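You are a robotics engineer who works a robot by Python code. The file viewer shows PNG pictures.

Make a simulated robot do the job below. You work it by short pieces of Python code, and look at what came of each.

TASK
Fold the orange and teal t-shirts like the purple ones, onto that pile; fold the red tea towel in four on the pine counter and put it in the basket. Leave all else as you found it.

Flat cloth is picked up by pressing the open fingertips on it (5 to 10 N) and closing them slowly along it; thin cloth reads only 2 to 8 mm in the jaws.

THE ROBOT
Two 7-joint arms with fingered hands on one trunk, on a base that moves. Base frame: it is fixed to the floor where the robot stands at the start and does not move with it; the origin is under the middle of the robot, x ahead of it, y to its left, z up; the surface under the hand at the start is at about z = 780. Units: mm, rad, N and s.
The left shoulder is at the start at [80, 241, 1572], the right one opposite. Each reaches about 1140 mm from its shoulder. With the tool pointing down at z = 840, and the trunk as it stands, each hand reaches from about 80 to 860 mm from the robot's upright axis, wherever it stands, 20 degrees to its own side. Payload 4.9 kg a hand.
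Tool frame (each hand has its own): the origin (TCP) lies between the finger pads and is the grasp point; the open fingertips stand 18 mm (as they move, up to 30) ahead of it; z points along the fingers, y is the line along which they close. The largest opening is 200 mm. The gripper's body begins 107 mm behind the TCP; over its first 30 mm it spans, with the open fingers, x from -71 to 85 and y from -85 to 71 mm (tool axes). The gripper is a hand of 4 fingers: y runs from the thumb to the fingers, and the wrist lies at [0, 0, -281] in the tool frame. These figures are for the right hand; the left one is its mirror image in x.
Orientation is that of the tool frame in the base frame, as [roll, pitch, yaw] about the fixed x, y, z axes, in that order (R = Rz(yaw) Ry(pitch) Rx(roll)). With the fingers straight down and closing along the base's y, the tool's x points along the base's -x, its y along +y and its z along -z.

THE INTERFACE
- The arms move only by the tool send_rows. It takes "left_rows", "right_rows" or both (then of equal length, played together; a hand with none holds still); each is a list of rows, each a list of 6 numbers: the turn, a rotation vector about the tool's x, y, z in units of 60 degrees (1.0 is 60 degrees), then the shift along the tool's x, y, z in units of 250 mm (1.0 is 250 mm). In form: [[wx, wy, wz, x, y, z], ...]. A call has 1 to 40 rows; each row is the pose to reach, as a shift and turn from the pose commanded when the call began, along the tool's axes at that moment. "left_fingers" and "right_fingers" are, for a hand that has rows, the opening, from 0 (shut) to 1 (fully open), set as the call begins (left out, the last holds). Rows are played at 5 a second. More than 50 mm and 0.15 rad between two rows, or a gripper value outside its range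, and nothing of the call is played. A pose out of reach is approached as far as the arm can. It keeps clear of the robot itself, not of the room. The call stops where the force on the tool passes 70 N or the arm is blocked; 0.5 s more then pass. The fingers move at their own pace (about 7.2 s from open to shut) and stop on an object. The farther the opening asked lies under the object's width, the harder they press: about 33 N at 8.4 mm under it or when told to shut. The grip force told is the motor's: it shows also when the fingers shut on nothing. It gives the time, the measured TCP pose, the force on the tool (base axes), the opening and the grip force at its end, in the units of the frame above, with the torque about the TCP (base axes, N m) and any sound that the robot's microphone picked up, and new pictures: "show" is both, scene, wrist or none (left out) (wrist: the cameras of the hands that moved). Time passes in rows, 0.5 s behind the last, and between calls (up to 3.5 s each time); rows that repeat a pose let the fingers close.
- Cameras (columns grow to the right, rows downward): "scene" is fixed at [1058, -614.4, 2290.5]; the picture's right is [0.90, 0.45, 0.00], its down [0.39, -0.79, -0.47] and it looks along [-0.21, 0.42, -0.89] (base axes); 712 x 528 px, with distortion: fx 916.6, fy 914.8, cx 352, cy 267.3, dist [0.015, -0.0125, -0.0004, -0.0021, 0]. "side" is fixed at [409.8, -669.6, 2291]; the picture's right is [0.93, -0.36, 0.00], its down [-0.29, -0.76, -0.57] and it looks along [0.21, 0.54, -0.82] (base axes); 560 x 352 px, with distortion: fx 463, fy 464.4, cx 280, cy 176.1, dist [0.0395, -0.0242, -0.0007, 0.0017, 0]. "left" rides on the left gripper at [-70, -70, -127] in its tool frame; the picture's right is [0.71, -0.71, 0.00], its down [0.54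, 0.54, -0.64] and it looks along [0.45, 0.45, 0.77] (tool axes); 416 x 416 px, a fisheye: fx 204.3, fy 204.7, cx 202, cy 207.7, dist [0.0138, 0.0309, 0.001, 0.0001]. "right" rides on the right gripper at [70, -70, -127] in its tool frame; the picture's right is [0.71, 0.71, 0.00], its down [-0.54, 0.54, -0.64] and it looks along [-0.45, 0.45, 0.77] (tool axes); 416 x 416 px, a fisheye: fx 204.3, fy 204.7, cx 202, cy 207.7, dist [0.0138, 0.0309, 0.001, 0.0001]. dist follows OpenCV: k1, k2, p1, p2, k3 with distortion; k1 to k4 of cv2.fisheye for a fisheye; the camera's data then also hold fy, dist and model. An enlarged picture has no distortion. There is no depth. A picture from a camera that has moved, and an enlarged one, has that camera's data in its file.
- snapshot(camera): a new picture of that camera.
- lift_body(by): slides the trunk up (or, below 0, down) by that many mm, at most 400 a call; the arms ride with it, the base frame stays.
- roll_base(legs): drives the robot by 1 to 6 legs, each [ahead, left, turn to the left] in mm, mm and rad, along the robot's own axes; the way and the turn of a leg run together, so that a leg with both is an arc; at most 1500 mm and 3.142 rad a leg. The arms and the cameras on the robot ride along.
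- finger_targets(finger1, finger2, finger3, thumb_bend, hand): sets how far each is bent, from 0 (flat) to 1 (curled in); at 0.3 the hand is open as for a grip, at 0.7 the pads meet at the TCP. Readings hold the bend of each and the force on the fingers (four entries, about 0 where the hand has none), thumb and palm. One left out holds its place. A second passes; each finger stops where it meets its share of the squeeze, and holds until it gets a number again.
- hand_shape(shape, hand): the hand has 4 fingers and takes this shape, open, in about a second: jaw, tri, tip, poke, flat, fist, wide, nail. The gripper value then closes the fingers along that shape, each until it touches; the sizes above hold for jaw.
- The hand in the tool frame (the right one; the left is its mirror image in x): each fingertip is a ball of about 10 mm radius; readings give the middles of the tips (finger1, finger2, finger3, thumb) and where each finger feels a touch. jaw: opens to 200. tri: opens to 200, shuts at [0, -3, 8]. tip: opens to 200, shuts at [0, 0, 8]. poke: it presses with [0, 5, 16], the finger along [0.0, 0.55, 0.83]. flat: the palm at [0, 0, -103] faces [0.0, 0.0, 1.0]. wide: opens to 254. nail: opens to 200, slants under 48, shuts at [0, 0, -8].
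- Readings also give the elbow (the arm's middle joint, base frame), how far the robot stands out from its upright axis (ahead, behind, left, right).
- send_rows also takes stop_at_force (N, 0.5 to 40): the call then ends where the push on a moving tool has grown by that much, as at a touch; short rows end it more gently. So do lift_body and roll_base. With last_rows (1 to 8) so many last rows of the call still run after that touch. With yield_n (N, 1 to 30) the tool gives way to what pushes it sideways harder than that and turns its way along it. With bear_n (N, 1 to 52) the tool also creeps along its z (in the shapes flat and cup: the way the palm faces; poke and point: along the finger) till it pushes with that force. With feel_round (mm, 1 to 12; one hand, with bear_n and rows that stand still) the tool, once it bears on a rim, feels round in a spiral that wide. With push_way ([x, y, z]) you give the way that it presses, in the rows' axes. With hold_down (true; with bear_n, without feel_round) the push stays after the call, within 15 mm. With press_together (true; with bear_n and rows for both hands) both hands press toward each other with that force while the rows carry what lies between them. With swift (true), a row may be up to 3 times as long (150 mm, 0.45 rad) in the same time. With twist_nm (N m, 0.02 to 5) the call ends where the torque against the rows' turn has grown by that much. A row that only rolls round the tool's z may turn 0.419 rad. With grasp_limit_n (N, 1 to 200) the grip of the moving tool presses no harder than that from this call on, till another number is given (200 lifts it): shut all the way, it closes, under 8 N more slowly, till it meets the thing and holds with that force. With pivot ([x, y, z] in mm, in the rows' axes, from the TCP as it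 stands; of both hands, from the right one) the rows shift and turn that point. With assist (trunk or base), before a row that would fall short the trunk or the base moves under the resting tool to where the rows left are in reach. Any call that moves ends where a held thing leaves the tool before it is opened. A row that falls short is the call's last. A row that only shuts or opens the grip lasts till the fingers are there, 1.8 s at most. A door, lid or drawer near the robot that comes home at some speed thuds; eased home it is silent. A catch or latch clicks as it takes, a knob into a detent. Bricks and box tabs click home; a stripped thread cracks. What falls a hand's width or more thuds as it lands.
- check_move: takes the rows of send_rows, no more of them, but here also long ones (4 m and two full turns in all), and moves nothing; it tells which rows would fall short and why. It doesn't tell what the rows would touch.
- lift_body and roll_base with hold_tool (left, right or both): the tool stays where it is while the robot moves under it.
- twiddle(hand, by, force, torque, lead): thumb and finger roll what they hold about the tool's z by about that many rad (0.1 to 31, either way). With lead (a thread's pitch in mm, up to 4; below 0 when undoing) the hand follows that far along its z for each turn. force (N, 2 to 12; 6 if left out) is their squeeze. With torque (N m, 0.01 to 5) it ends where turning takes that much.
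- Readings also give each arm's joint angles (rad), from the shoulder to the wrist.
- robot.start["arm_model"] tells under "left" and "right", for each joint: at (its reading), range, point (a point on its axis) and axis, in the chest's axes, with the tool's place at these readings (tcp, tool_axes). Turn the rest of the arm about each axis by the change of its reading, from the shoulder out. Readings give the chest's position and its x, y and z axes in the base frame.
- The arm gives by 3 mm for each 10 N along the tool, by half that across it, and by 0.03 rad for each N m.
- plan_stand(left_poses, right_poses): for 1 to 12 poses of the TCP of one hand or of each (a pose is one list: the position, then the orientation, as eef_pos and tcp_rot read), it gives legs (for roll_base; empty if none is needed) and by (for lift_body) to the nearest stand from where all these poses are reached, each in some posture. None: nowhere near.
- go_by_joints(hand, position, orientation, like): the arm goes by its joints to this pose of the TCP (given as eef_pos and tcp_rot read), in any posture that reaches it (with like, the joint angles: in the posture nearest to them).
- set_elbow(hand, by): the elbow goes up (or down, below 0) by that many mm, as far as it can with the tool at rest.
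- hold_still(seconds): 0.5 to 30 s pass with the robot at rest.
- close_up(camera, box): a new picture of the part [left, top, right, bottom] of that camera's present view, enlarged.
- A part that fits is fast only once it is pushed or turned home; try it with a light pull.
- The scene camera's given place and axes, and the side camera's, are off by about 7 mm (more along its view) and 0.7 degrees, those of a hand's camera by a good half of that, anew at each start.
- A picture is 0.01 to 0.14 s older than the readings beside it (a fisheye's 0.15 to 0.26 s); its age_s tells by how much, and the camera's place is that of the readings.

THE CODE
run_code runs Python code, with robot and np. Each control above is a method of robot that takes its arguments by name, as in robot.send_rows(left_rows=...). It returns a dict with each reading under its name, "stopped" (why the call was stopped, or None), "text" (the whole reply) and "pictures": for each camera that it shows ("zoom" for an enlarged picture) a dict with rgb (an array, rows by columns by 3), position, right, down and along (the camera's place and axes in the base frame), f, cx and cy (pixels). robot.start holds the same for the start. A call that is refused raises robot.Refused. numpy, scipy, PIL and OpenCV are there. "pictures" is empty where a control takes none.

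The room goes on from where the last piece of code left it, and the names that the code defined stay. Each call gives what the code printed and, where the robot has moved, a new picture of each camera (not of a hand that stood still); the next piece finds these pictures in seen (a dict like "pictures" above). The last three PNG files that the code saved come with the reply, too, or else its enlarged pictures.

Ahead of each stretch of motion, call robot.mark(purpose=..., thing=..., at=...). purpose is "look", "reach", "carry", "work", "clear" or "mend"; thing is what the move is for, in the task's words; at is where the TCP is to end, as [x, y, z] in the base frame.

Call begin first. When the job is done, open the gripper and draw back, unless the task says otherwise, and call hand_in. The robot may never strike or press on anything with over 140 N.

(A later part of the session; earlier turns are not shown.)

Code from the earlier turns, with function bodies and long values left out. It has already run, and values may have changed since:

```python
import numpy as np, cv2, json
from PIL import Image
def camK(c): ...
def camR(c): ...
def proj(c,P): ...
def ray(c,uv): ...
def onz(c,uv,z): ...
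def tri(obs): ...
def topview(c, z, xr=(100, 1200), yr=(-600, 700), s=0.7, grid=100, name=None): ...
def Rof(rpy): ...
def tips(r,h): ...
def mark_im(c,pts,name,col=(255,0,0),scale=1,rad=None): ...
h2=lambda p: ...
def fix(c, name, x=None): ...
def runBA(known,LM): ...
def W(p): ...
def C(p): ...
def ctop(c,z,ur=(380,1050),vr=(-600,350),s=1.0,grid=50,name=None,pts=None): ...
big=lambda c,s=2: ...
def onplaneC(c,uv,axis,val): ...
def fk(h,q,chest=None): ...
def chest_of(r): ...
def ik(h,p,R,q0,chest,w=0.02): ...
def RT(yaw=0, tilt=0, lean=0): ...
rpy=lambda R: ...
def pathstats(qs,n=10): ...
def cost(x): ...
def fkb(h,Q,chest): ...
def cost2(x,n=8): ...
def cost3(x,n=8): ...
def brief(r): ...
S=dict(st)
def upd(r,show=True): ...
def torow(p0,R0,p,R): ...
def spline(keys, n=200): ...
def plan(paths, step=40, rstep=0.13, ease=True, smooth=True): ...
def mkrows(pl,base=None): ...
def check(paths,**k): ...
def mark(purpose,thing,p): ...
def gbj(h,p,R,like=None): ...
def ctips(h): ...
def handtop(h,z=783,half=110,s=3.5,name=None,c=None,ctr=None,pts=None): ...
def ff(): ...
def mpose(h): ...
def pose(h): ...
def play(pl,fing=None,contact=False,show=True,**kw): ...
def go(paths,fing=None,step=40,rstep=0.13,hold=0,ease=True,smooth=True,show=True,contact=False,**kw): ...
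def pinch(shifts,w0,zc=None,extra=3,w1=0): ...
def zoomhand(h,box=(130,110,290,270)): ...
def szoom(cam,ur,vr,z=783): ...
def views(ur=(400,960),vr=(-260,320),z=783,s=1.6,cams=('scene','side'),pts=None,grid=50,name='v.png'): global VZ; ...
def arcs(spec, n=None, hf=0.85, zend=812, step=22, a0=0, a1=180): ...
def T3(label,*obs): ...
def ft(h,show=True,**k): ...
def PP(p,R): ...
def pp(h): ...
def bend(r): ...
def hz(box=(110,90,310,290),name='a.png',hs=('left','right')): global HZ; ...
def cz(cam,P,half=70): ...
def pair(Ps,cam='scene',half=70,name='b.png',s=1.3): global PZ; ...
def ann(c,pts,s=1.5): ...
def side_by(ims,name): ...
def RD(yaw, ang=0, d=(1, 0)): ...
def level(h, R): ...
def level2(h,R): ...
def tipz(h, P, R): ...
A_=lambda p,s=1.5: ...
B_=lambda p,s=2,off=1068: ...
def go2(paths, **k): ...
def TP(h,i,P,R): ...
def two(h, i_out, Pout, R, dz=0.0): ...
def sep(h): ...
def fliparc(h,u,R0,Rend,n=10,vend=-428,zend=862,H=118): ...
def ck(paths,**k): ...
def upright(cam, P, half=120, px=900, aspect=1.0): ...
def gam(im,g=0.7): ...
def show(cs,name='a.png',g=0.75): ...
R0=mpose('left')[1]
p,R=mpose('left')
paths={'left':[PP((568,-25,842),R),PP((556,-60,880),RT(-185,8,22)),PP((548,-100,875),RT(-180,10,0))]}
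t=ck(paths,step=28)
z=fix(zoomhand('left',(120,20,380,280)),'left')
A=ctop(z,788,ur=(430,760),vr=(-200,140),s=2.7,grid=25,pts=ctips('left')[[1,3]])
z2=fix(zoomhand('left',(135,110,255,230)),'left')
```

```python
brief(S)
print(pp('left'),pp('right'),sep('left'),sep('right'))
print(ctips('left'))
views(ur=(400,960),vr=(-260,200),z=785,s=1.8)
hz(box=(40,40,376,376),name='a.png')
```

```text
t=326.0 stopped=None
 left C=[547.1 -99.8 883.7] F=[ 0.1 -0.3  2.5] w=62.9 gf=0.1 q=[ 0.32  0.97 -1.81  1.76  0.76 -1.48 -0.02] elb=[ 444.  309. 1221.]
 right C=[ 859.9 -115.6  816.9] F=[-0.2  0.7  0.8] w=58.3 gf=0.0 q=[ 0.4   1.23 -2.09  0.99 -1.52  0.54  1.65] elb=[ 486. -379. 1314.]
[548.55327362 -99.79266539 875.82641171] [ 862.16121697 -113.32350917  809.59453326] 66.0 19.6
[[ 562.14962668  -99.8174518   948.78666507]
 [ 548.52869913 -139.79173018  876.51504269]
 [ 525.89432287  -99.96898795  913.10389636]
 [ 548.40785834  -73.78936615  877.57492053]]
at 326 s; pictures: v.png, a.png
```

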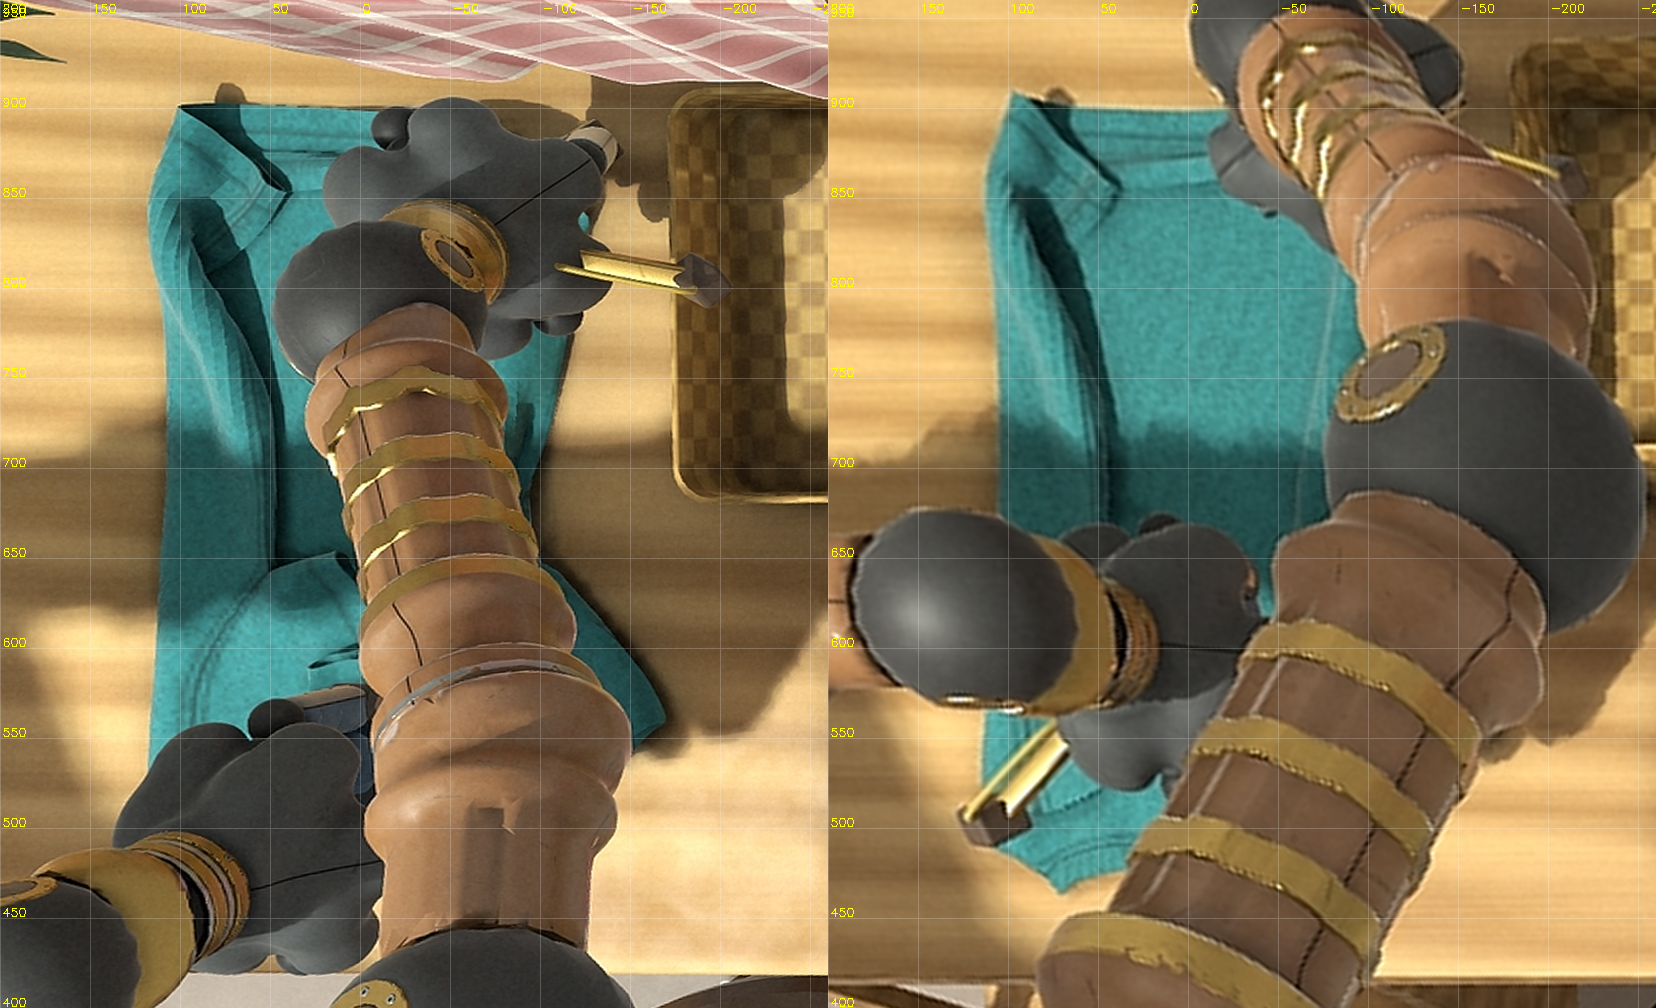

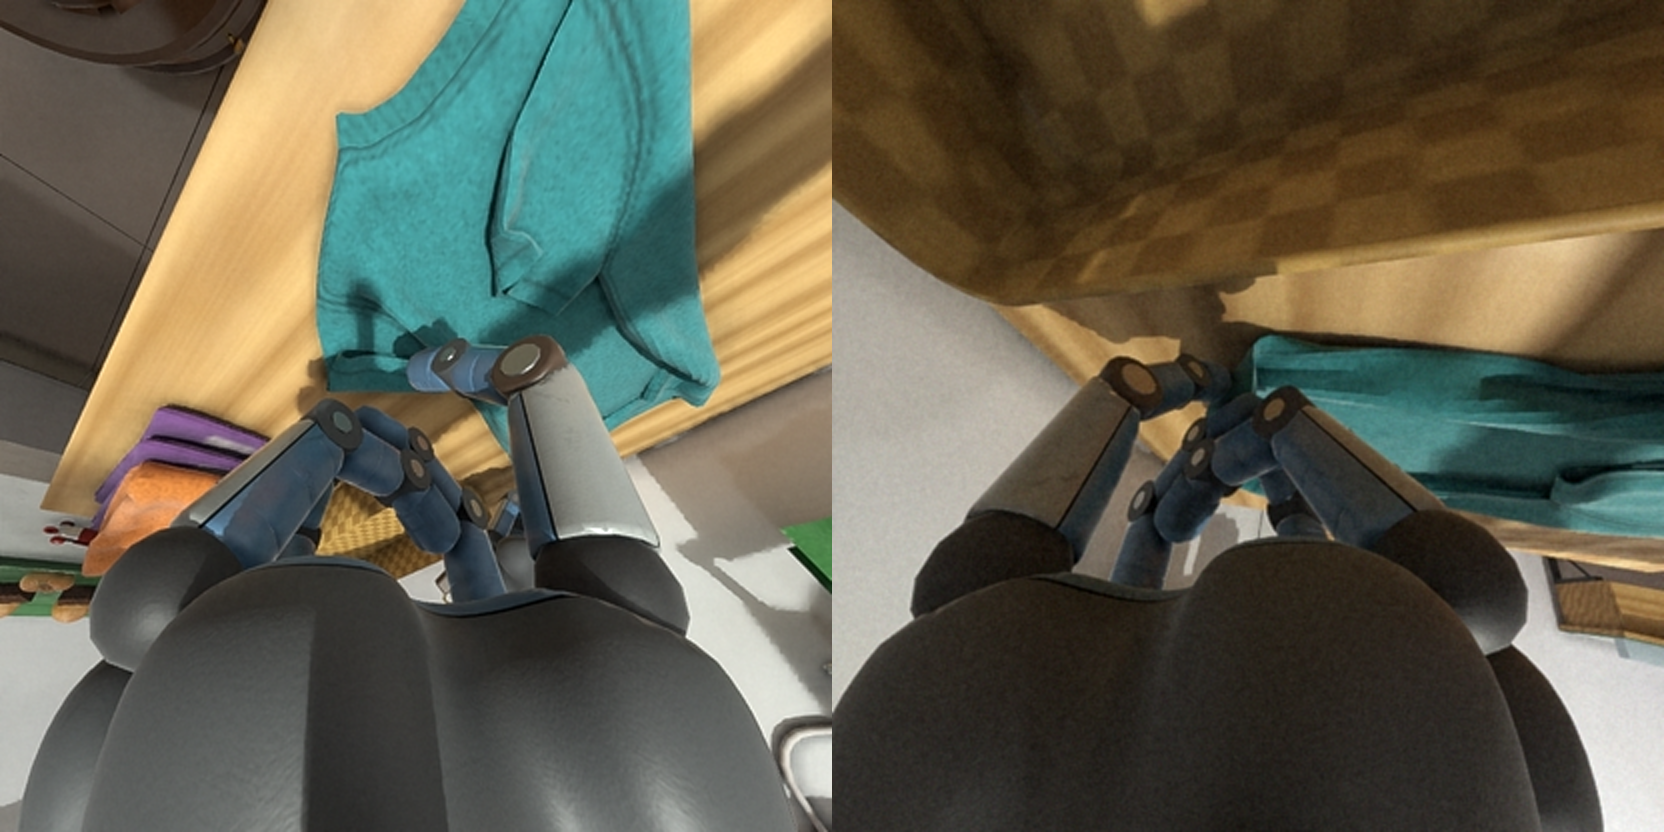

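```python
zl=fix(robot.close_up(camera='left',box=[130,120,290,280])['pictures']['zoom'],'left')
zr=fix(robot.close_up(camera='right',box=[200,110,416,326])['pictures']['zoom'],'right')
a=ctop(zl,788,ur=(460,700),vr=(-220,20),s=3.6,grid=20,pts=ctips('left'))
b=ctop(zr,788,ur=(460,900),vr=(-220,20),s=3.6*240/440,grid=20)
Image.fromarray(np.hstack([gam(a),gam(b)[:a.shape[0]]])).save('a.png')
Image.fromarray(np.hstack([gam(big(zl)),gam(big(zr))])).save('b.png')
```

```text
at 326 s; pictures: a.png, b.png
```

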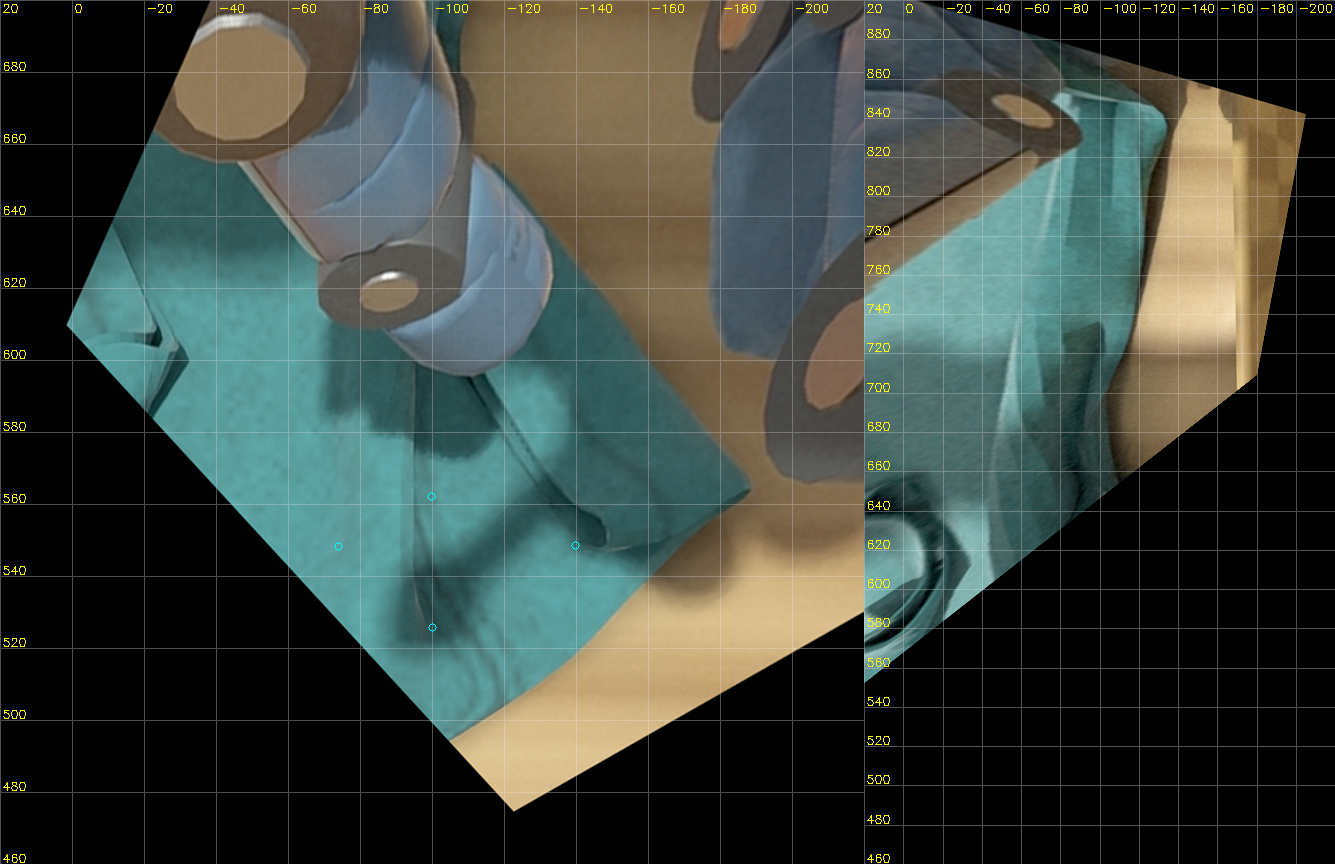

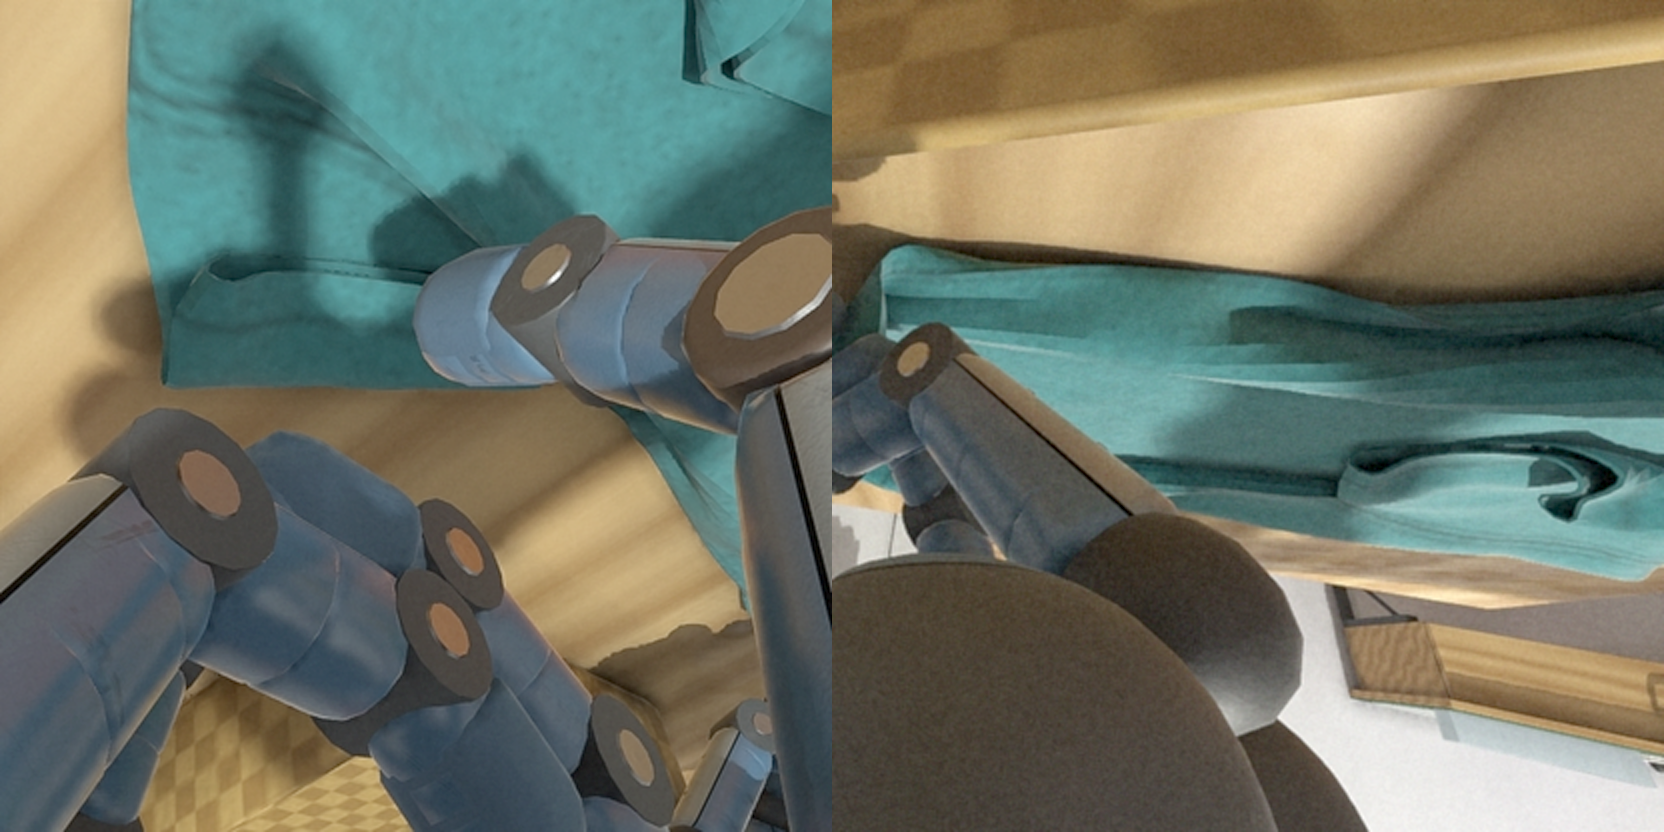

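```python
R=RT(-180,10,0)
g=two('left',1,[564,-167,791.5],R,dz=-1.0)
print(g[0])
mark('reach','teal t-shirt (right sleeve)',g[0])
up=(g[0]+[0,2,22],g[1])
r=go2({'left':[up,g]},step=25,hold=1,contact=True)
print(ctips('left'))
```

```text
[ 562.74791555 -126.77762234  797.4491697 ]
5 rows
t=327.3 stopped=None
 left C=[ 561.7 -127.7  799.4] F=[ 0.4 -1.5  9.3] w=62.9 gf=0.0 q=[ 0.24  0.89 -1.82  1.52  0.71 -1.3  -0.09] elb=[ 428.  273. 1193.]
 right C=[ 859.6 -116.   817.4] F=[1.3 1.3 0.5] w=58.3 gf=0.1 q=[ 0.4   1.23 -2.09  0.98 -1.52  0.54  1.65] elb=[ 486. -379. 1314.]
[[ 577.26596686 -125.56944619  864.31192342]
 [ 563.73004148 -165.14040289  794.73730082]
 [ 540.68889305 -126.87058751  828.98269043]
 [ 562.92921577 -101.98011386  792.3715942 ]]
at 327 s; pictures: scene, left, side
```

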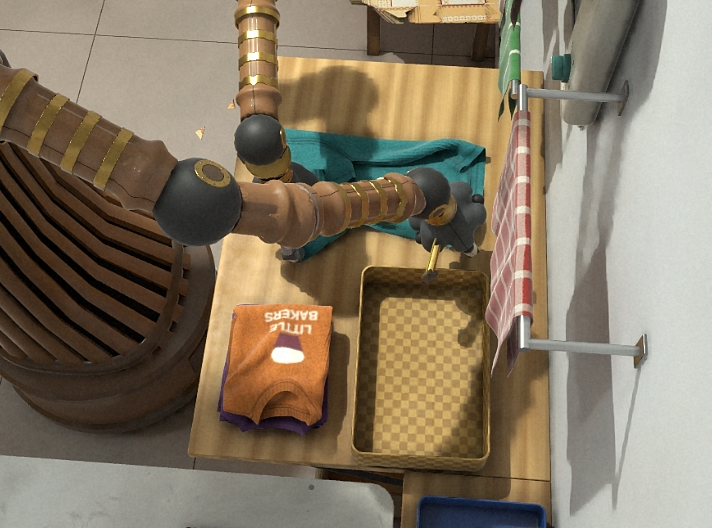

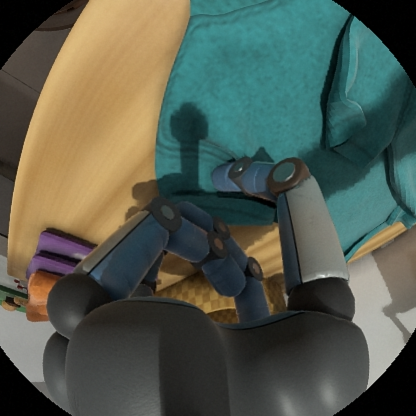

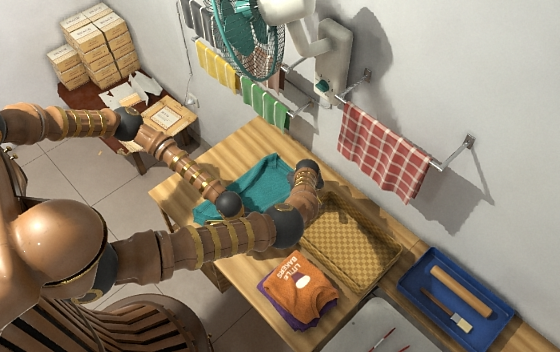

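```python
mark('work','teal t-shirt (right sleeve)',g[0])
ft('left',finger2=0.76,thumb_bend=0.72)
upd(robot.hold_still(seconds=0.5),False)
print(sep('left'),S['left_fingertips'],S['left_finger forces'])
hz(box=(130,110,290,270),name='a.png',hs=('left',))
```

```text
t 328.5 left [[26.3, 0.1, -61.4], [1.2, 15.9, 6.1], [-15.7, 0.3, -32.7], [0.4, -4.7, 4.1]] [1.0, 0.68, 0.88, 0.71] [0.0, 0.1, 0.0, 0.0, 0.0, 0.0] gf 0.1 w 57.4 F [-0.3 -3.7 10.3] z 799.3
20.7 [[26.3, 0.1, -61.4], [1.1, 12.6, 6.8], [-15.7, 0.3, -32.7], [-0.6, -8.0, 6.0]] [0.0, 0.0, 0.0, 0.0, 0.0, 0.1]
at 329 s; pictures: scene, left, side, a.png
```

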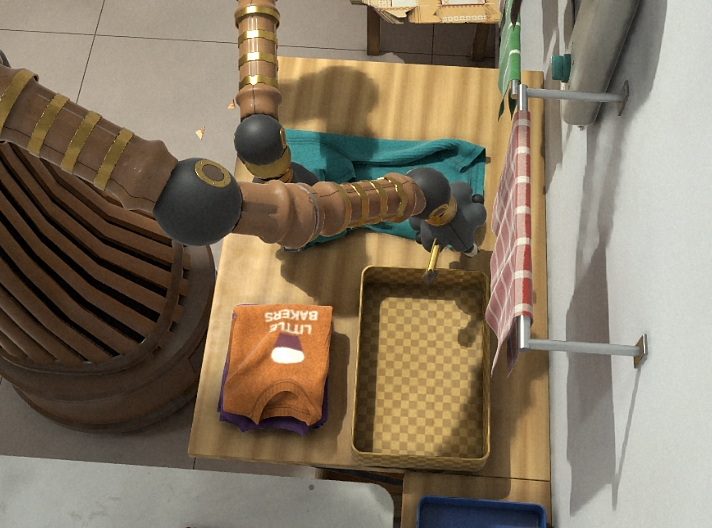

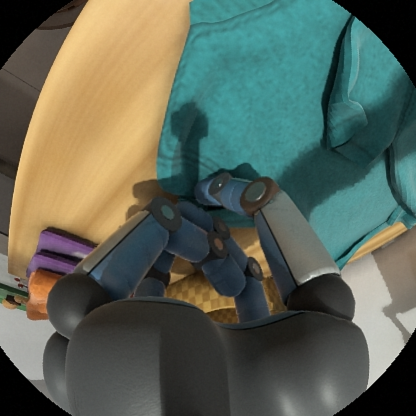

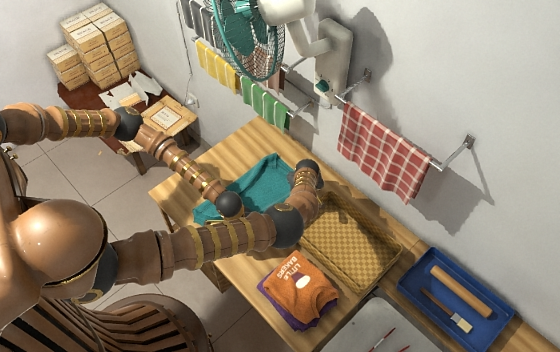

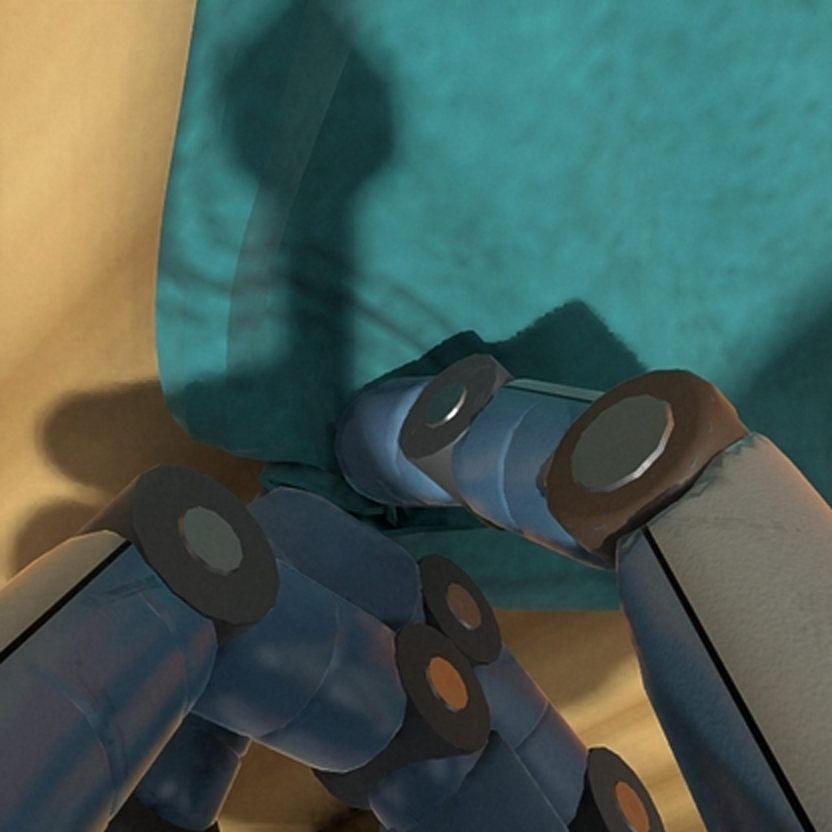

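```python
RLa=mpose('left')[1]; RRa=mpose('right')[1]
print(np.round(RRa,2))
paths={'left':[PP([562,-140,830],RT(-180,10,0)),PP([561,-128,868],RT(-180,10,5)),PP([560,-92,888],RT(-180,10,14))],
       'right':[PP([862,-118,828],RRa),PP([863,-108,850],RRa),PP([864,-84,864],RRa)]}
print(ck(paths,step=22))
mark('work','teal t-shirt (fold right side in)',paths['left'][-1][0])
r=go(paths,step=22,hold=1)
print(sep('left'),sep('right'))
views(ur=(400,960),vr=(-260,200),z=800,s=1.8)
hz(box=(70,70,346,346),name='a.png')
```

```text
[[-0.79 -0.54  0.29]
 [-0.47  0.84  0.29]
 [-0.4   0.09 -0.91]]
6 rows: every row is in reach
7 rows
t=331.7 stopped=None
 left C=[558.5 -94.2 894.8] F=[-0.4 -2.1  2.8] w=59.8 gf=0.2 q=[ 0.14  1.02 -1.75  1.62  0.83 -1.69  0.01] elb=[ 465.  244. 1241.]
 right C=[861.7 -84.4 871.9] F=[2.1 0.  1. ] w=58.3 gf=0.1 q=[ 0.39  1.34 -2.1   1.11 -1.57  0.57  1.81] elb=[ 501. -381. 1357.]
20.9 19.6
at 332 s; pictures: scene, right, left, side, v.png, a.png
```

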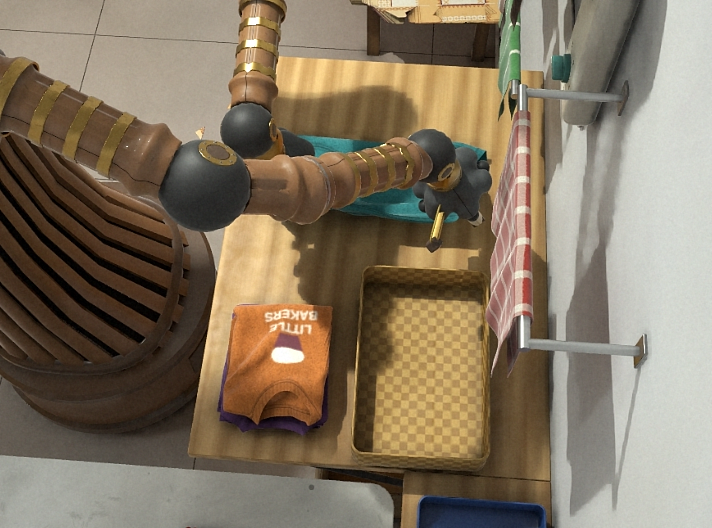

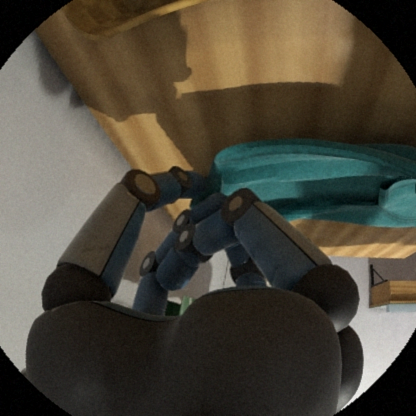

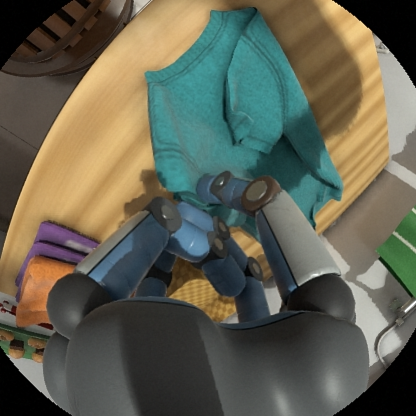

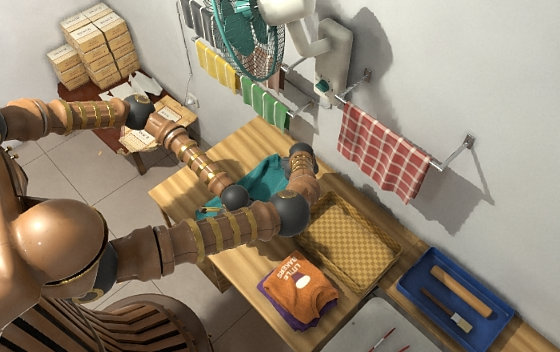

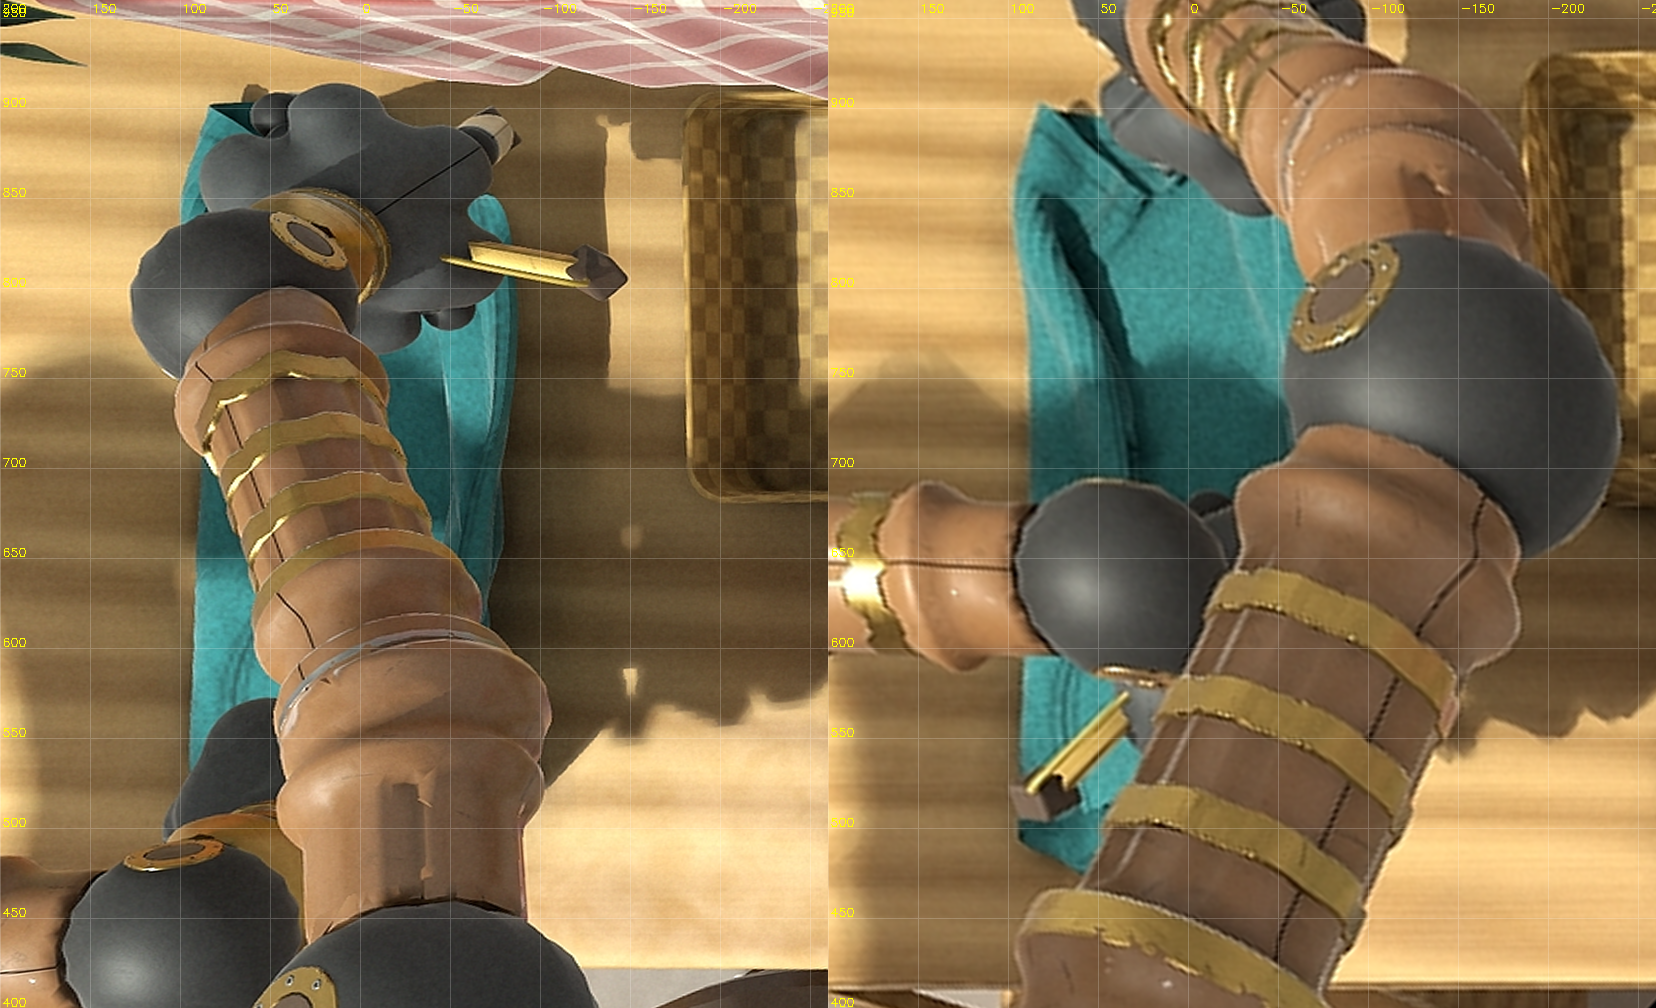

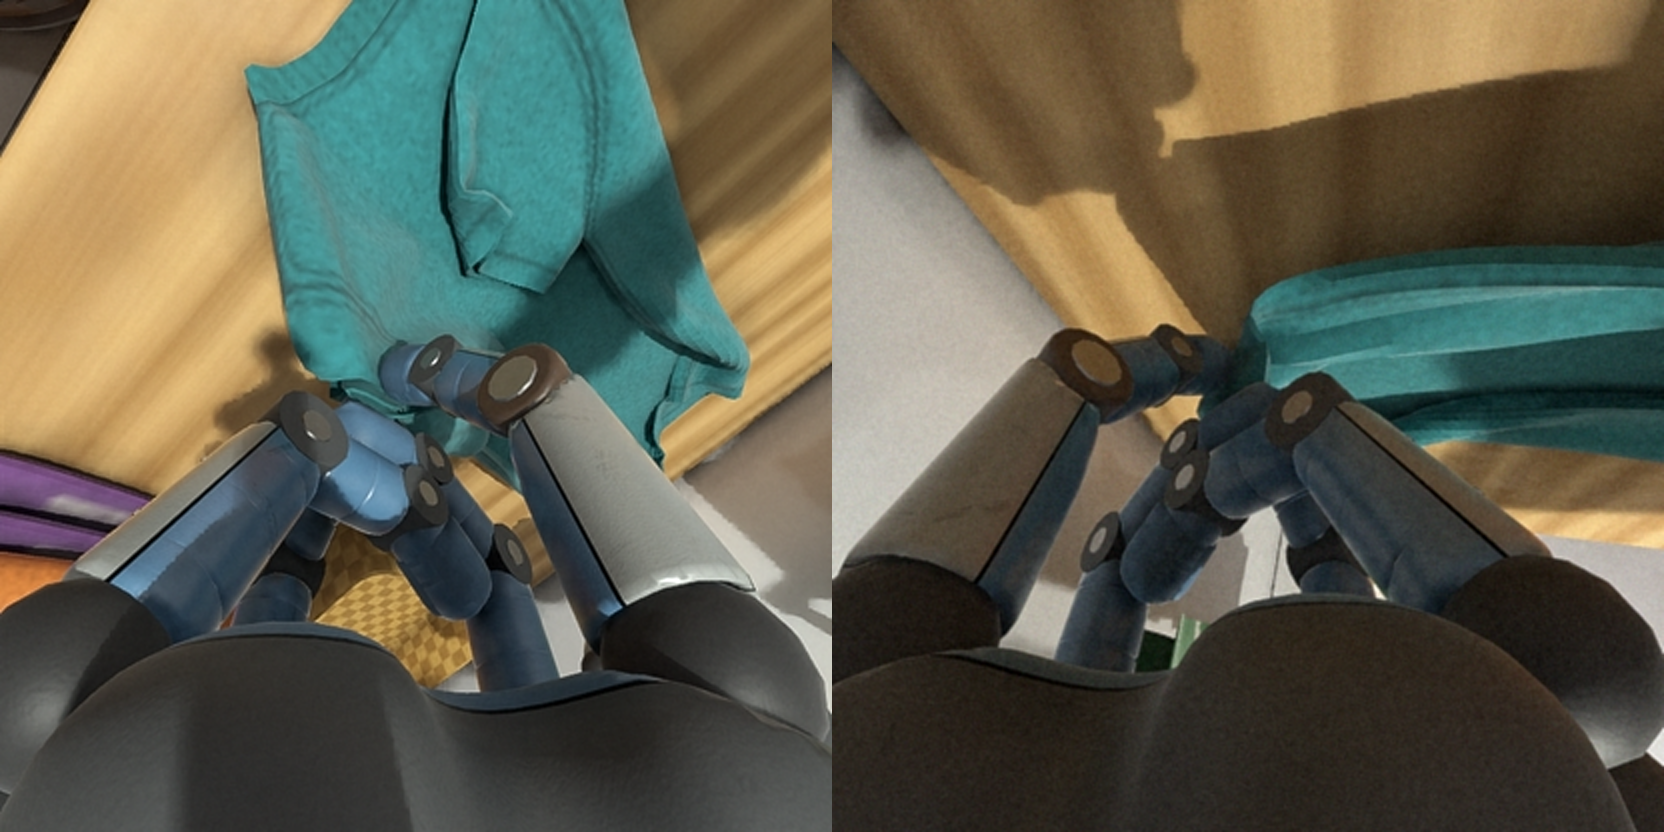

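```python
U1=upright('scene',[740,-80,830],half=130,px=800,aspect=1.2)
U2=upright('right',[680,-80,830],half=130,px=800,aspect=1.2)
show([U1,U2],'a.png',0.65)
print(C(U2['position']))
```

```text
[ 806.65806489 -212.30227719  954.33393032]
at 332 s; pictures: a.png
```

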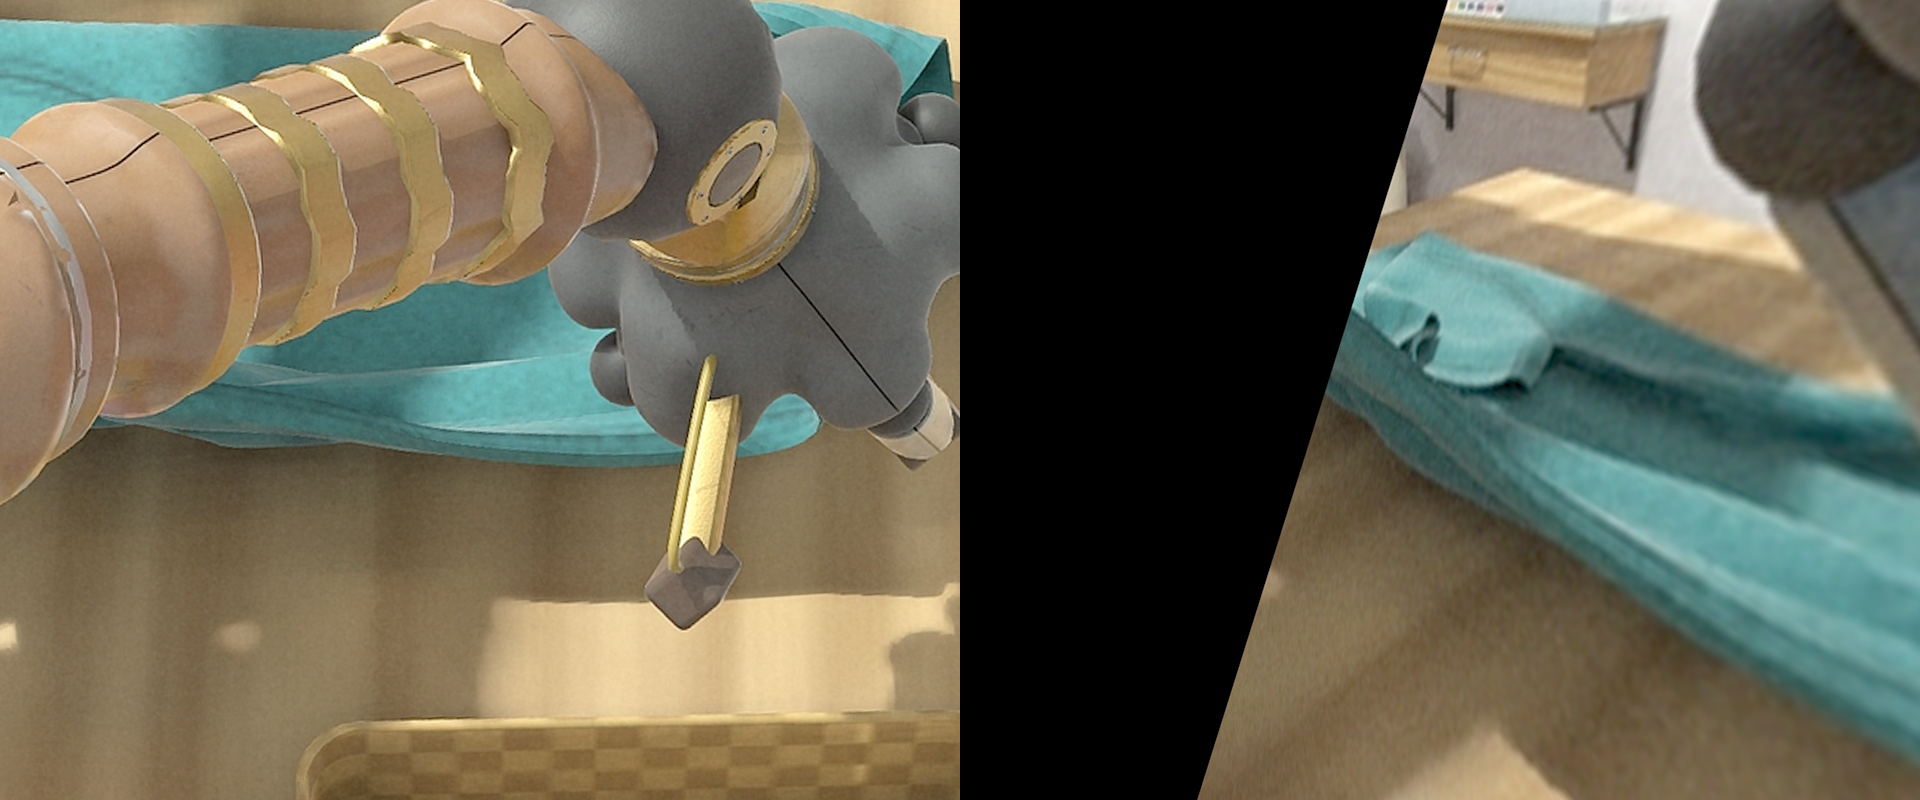

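```python
RRb=RD(32,34,(-0.7,-0.7))
paths={'left':[PP([554,-78,894],RT(-180,10,18)),PP([551,-62,896],RT(-180,10,22))],
       'right':[PP([882,-78,868],RD(32,29,(-0.7,-0.7))),PP([893,-66,870],RRb)]}
print(ck(paths,step=14))
mark('work','teal t-shirt (fold right side in)',paths['left'][-1][0])
r=go(paths,step=14,hold=1)
print(sep('left'),sep('right'))
U1=upright('scene',[740,-60,830],half=130,px=800,aspect=1.4)
zr=fix(robot.close_up(camera='right',box=[170,90,416,336])['pictures']['zoom'],'right')
Image.fromarray(np.hstack([gam(U1['rgb'],0.65),gam(cv2.resize(zr['rgb'],(800,800),interpolation=cv2.INTER_CUBIC),0.65)])).save('a.png')
```

```text
3 rows: every row is in reach
4 rows
t=333.1 stopped=None
 left C=[549.7 -65.2 903.6] F=[ 2.6 -2.5  0. ] w=60.1 gf=0.1 q=[ 0.12  1.04 -1.78  1.61  0.87 -1.8   0.05] elb=[ 470.  235. 1249.]
 right C=[890.  -69.1 876.3] F=[-3.5 -0.8  1.1] w=58.3 gf=0.0 q=[ 0.42  1.28 -2.05  1.08 -1.58  0.42  1.73] elb=[ 491. -388. 1334.]
19.8 19.6
at 333 s; pictures: scene, right, left, side, a.png
```

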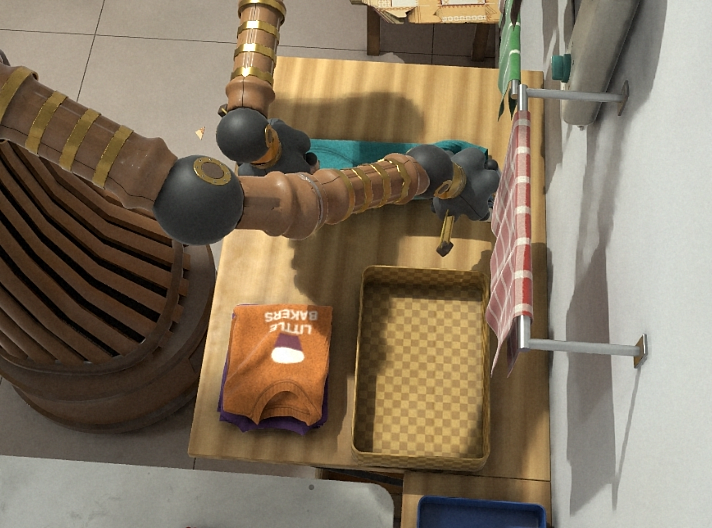

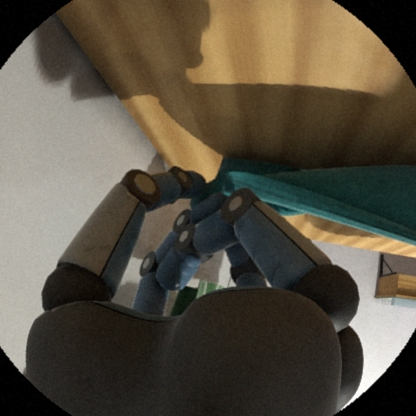

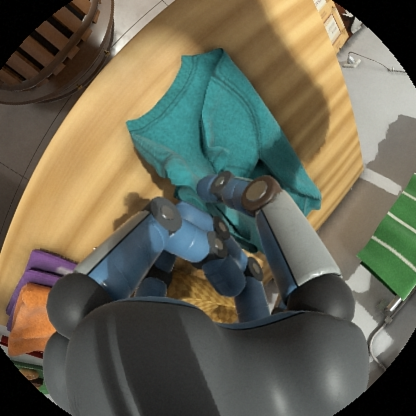

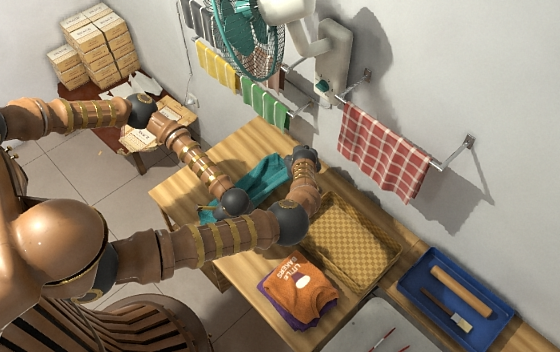

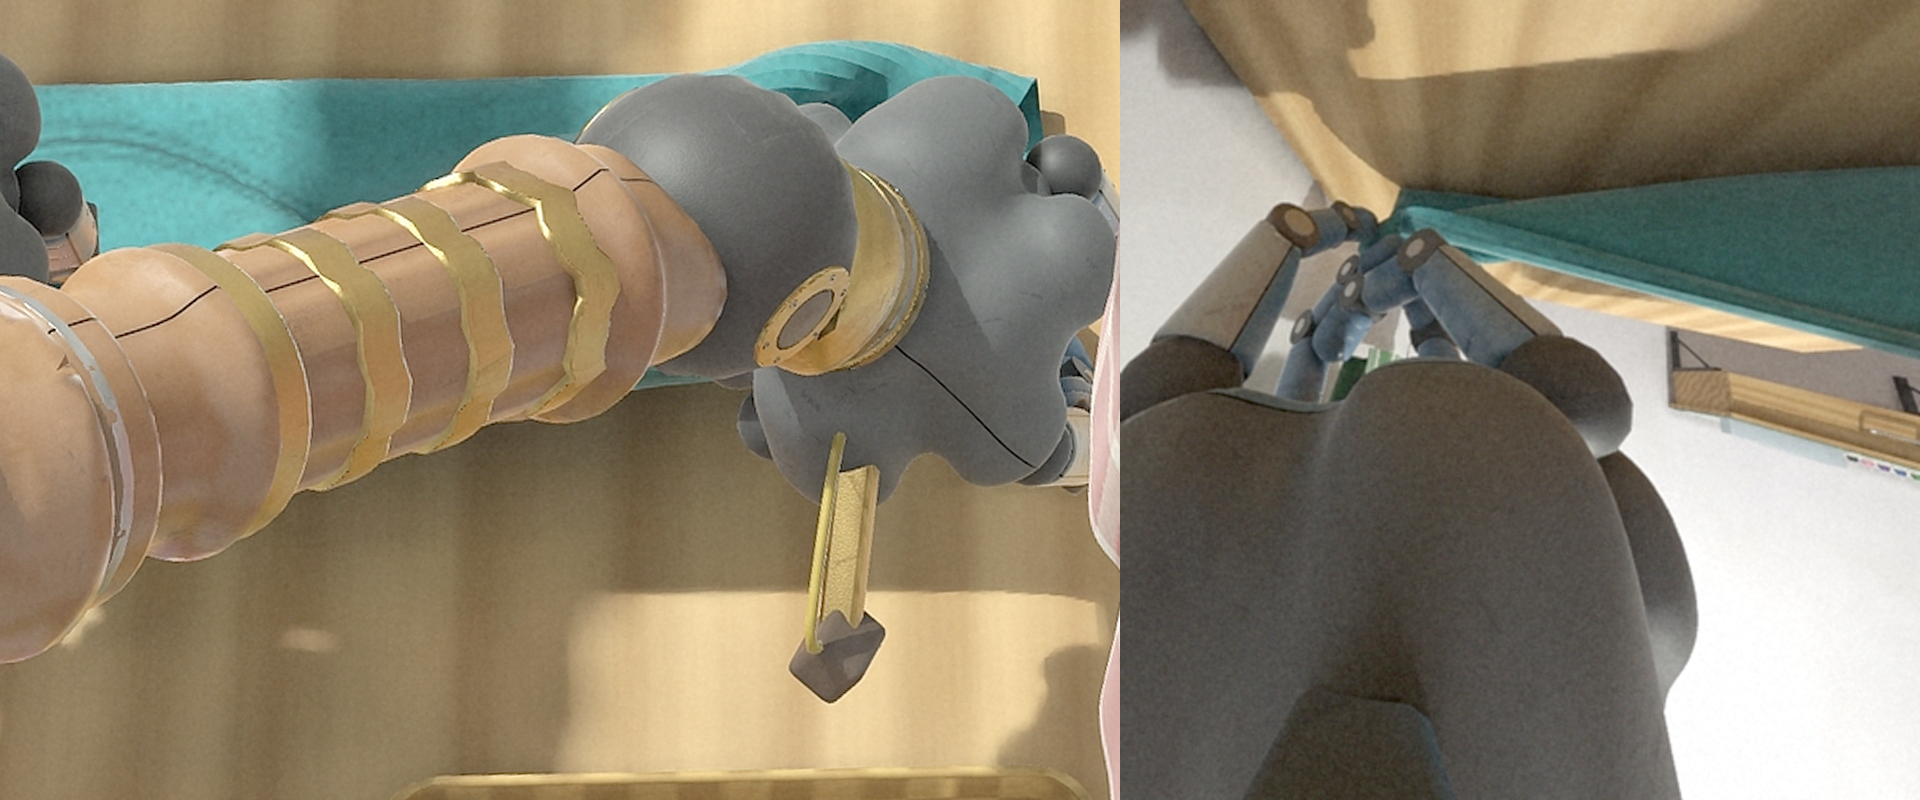

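```python
zl=fix(robot.close_up(camera='left',box=[90,30,330,270])['pictures']['zoom'],'left')
a=ctop(zl,785,ur=(430,930),vr=(-160,180),s=1.8,grid=50,pts=[pp('left'),pp('right')])
b=ctop(zr,785,ur=(430,930),vr=(-160,180),s=1.8,grid=50,pts=[pp('left'),pp('right')])
c=ctop(szoom('side',(430,930),(-160,180),785),785,ur=(430,930),vr=(-160,180),s=1.8,grid=50)
Image.fromarray(np.hstack([gam(a),gam(b,0.55),gam(c)])).save('a.png')
print(C(zl['position']),C(zr['position']),pp('left'),pp('right'))
```

```text
[ 453.17189075  -49.99725205 1034.74621039] [ 826.80268217 -205.77281569  935.66046718] [551.00454796 -62.15528055 896.28959127] [893.13346432 -65.94236092 869.65915618]
at 333 s; pictures: a.png
```

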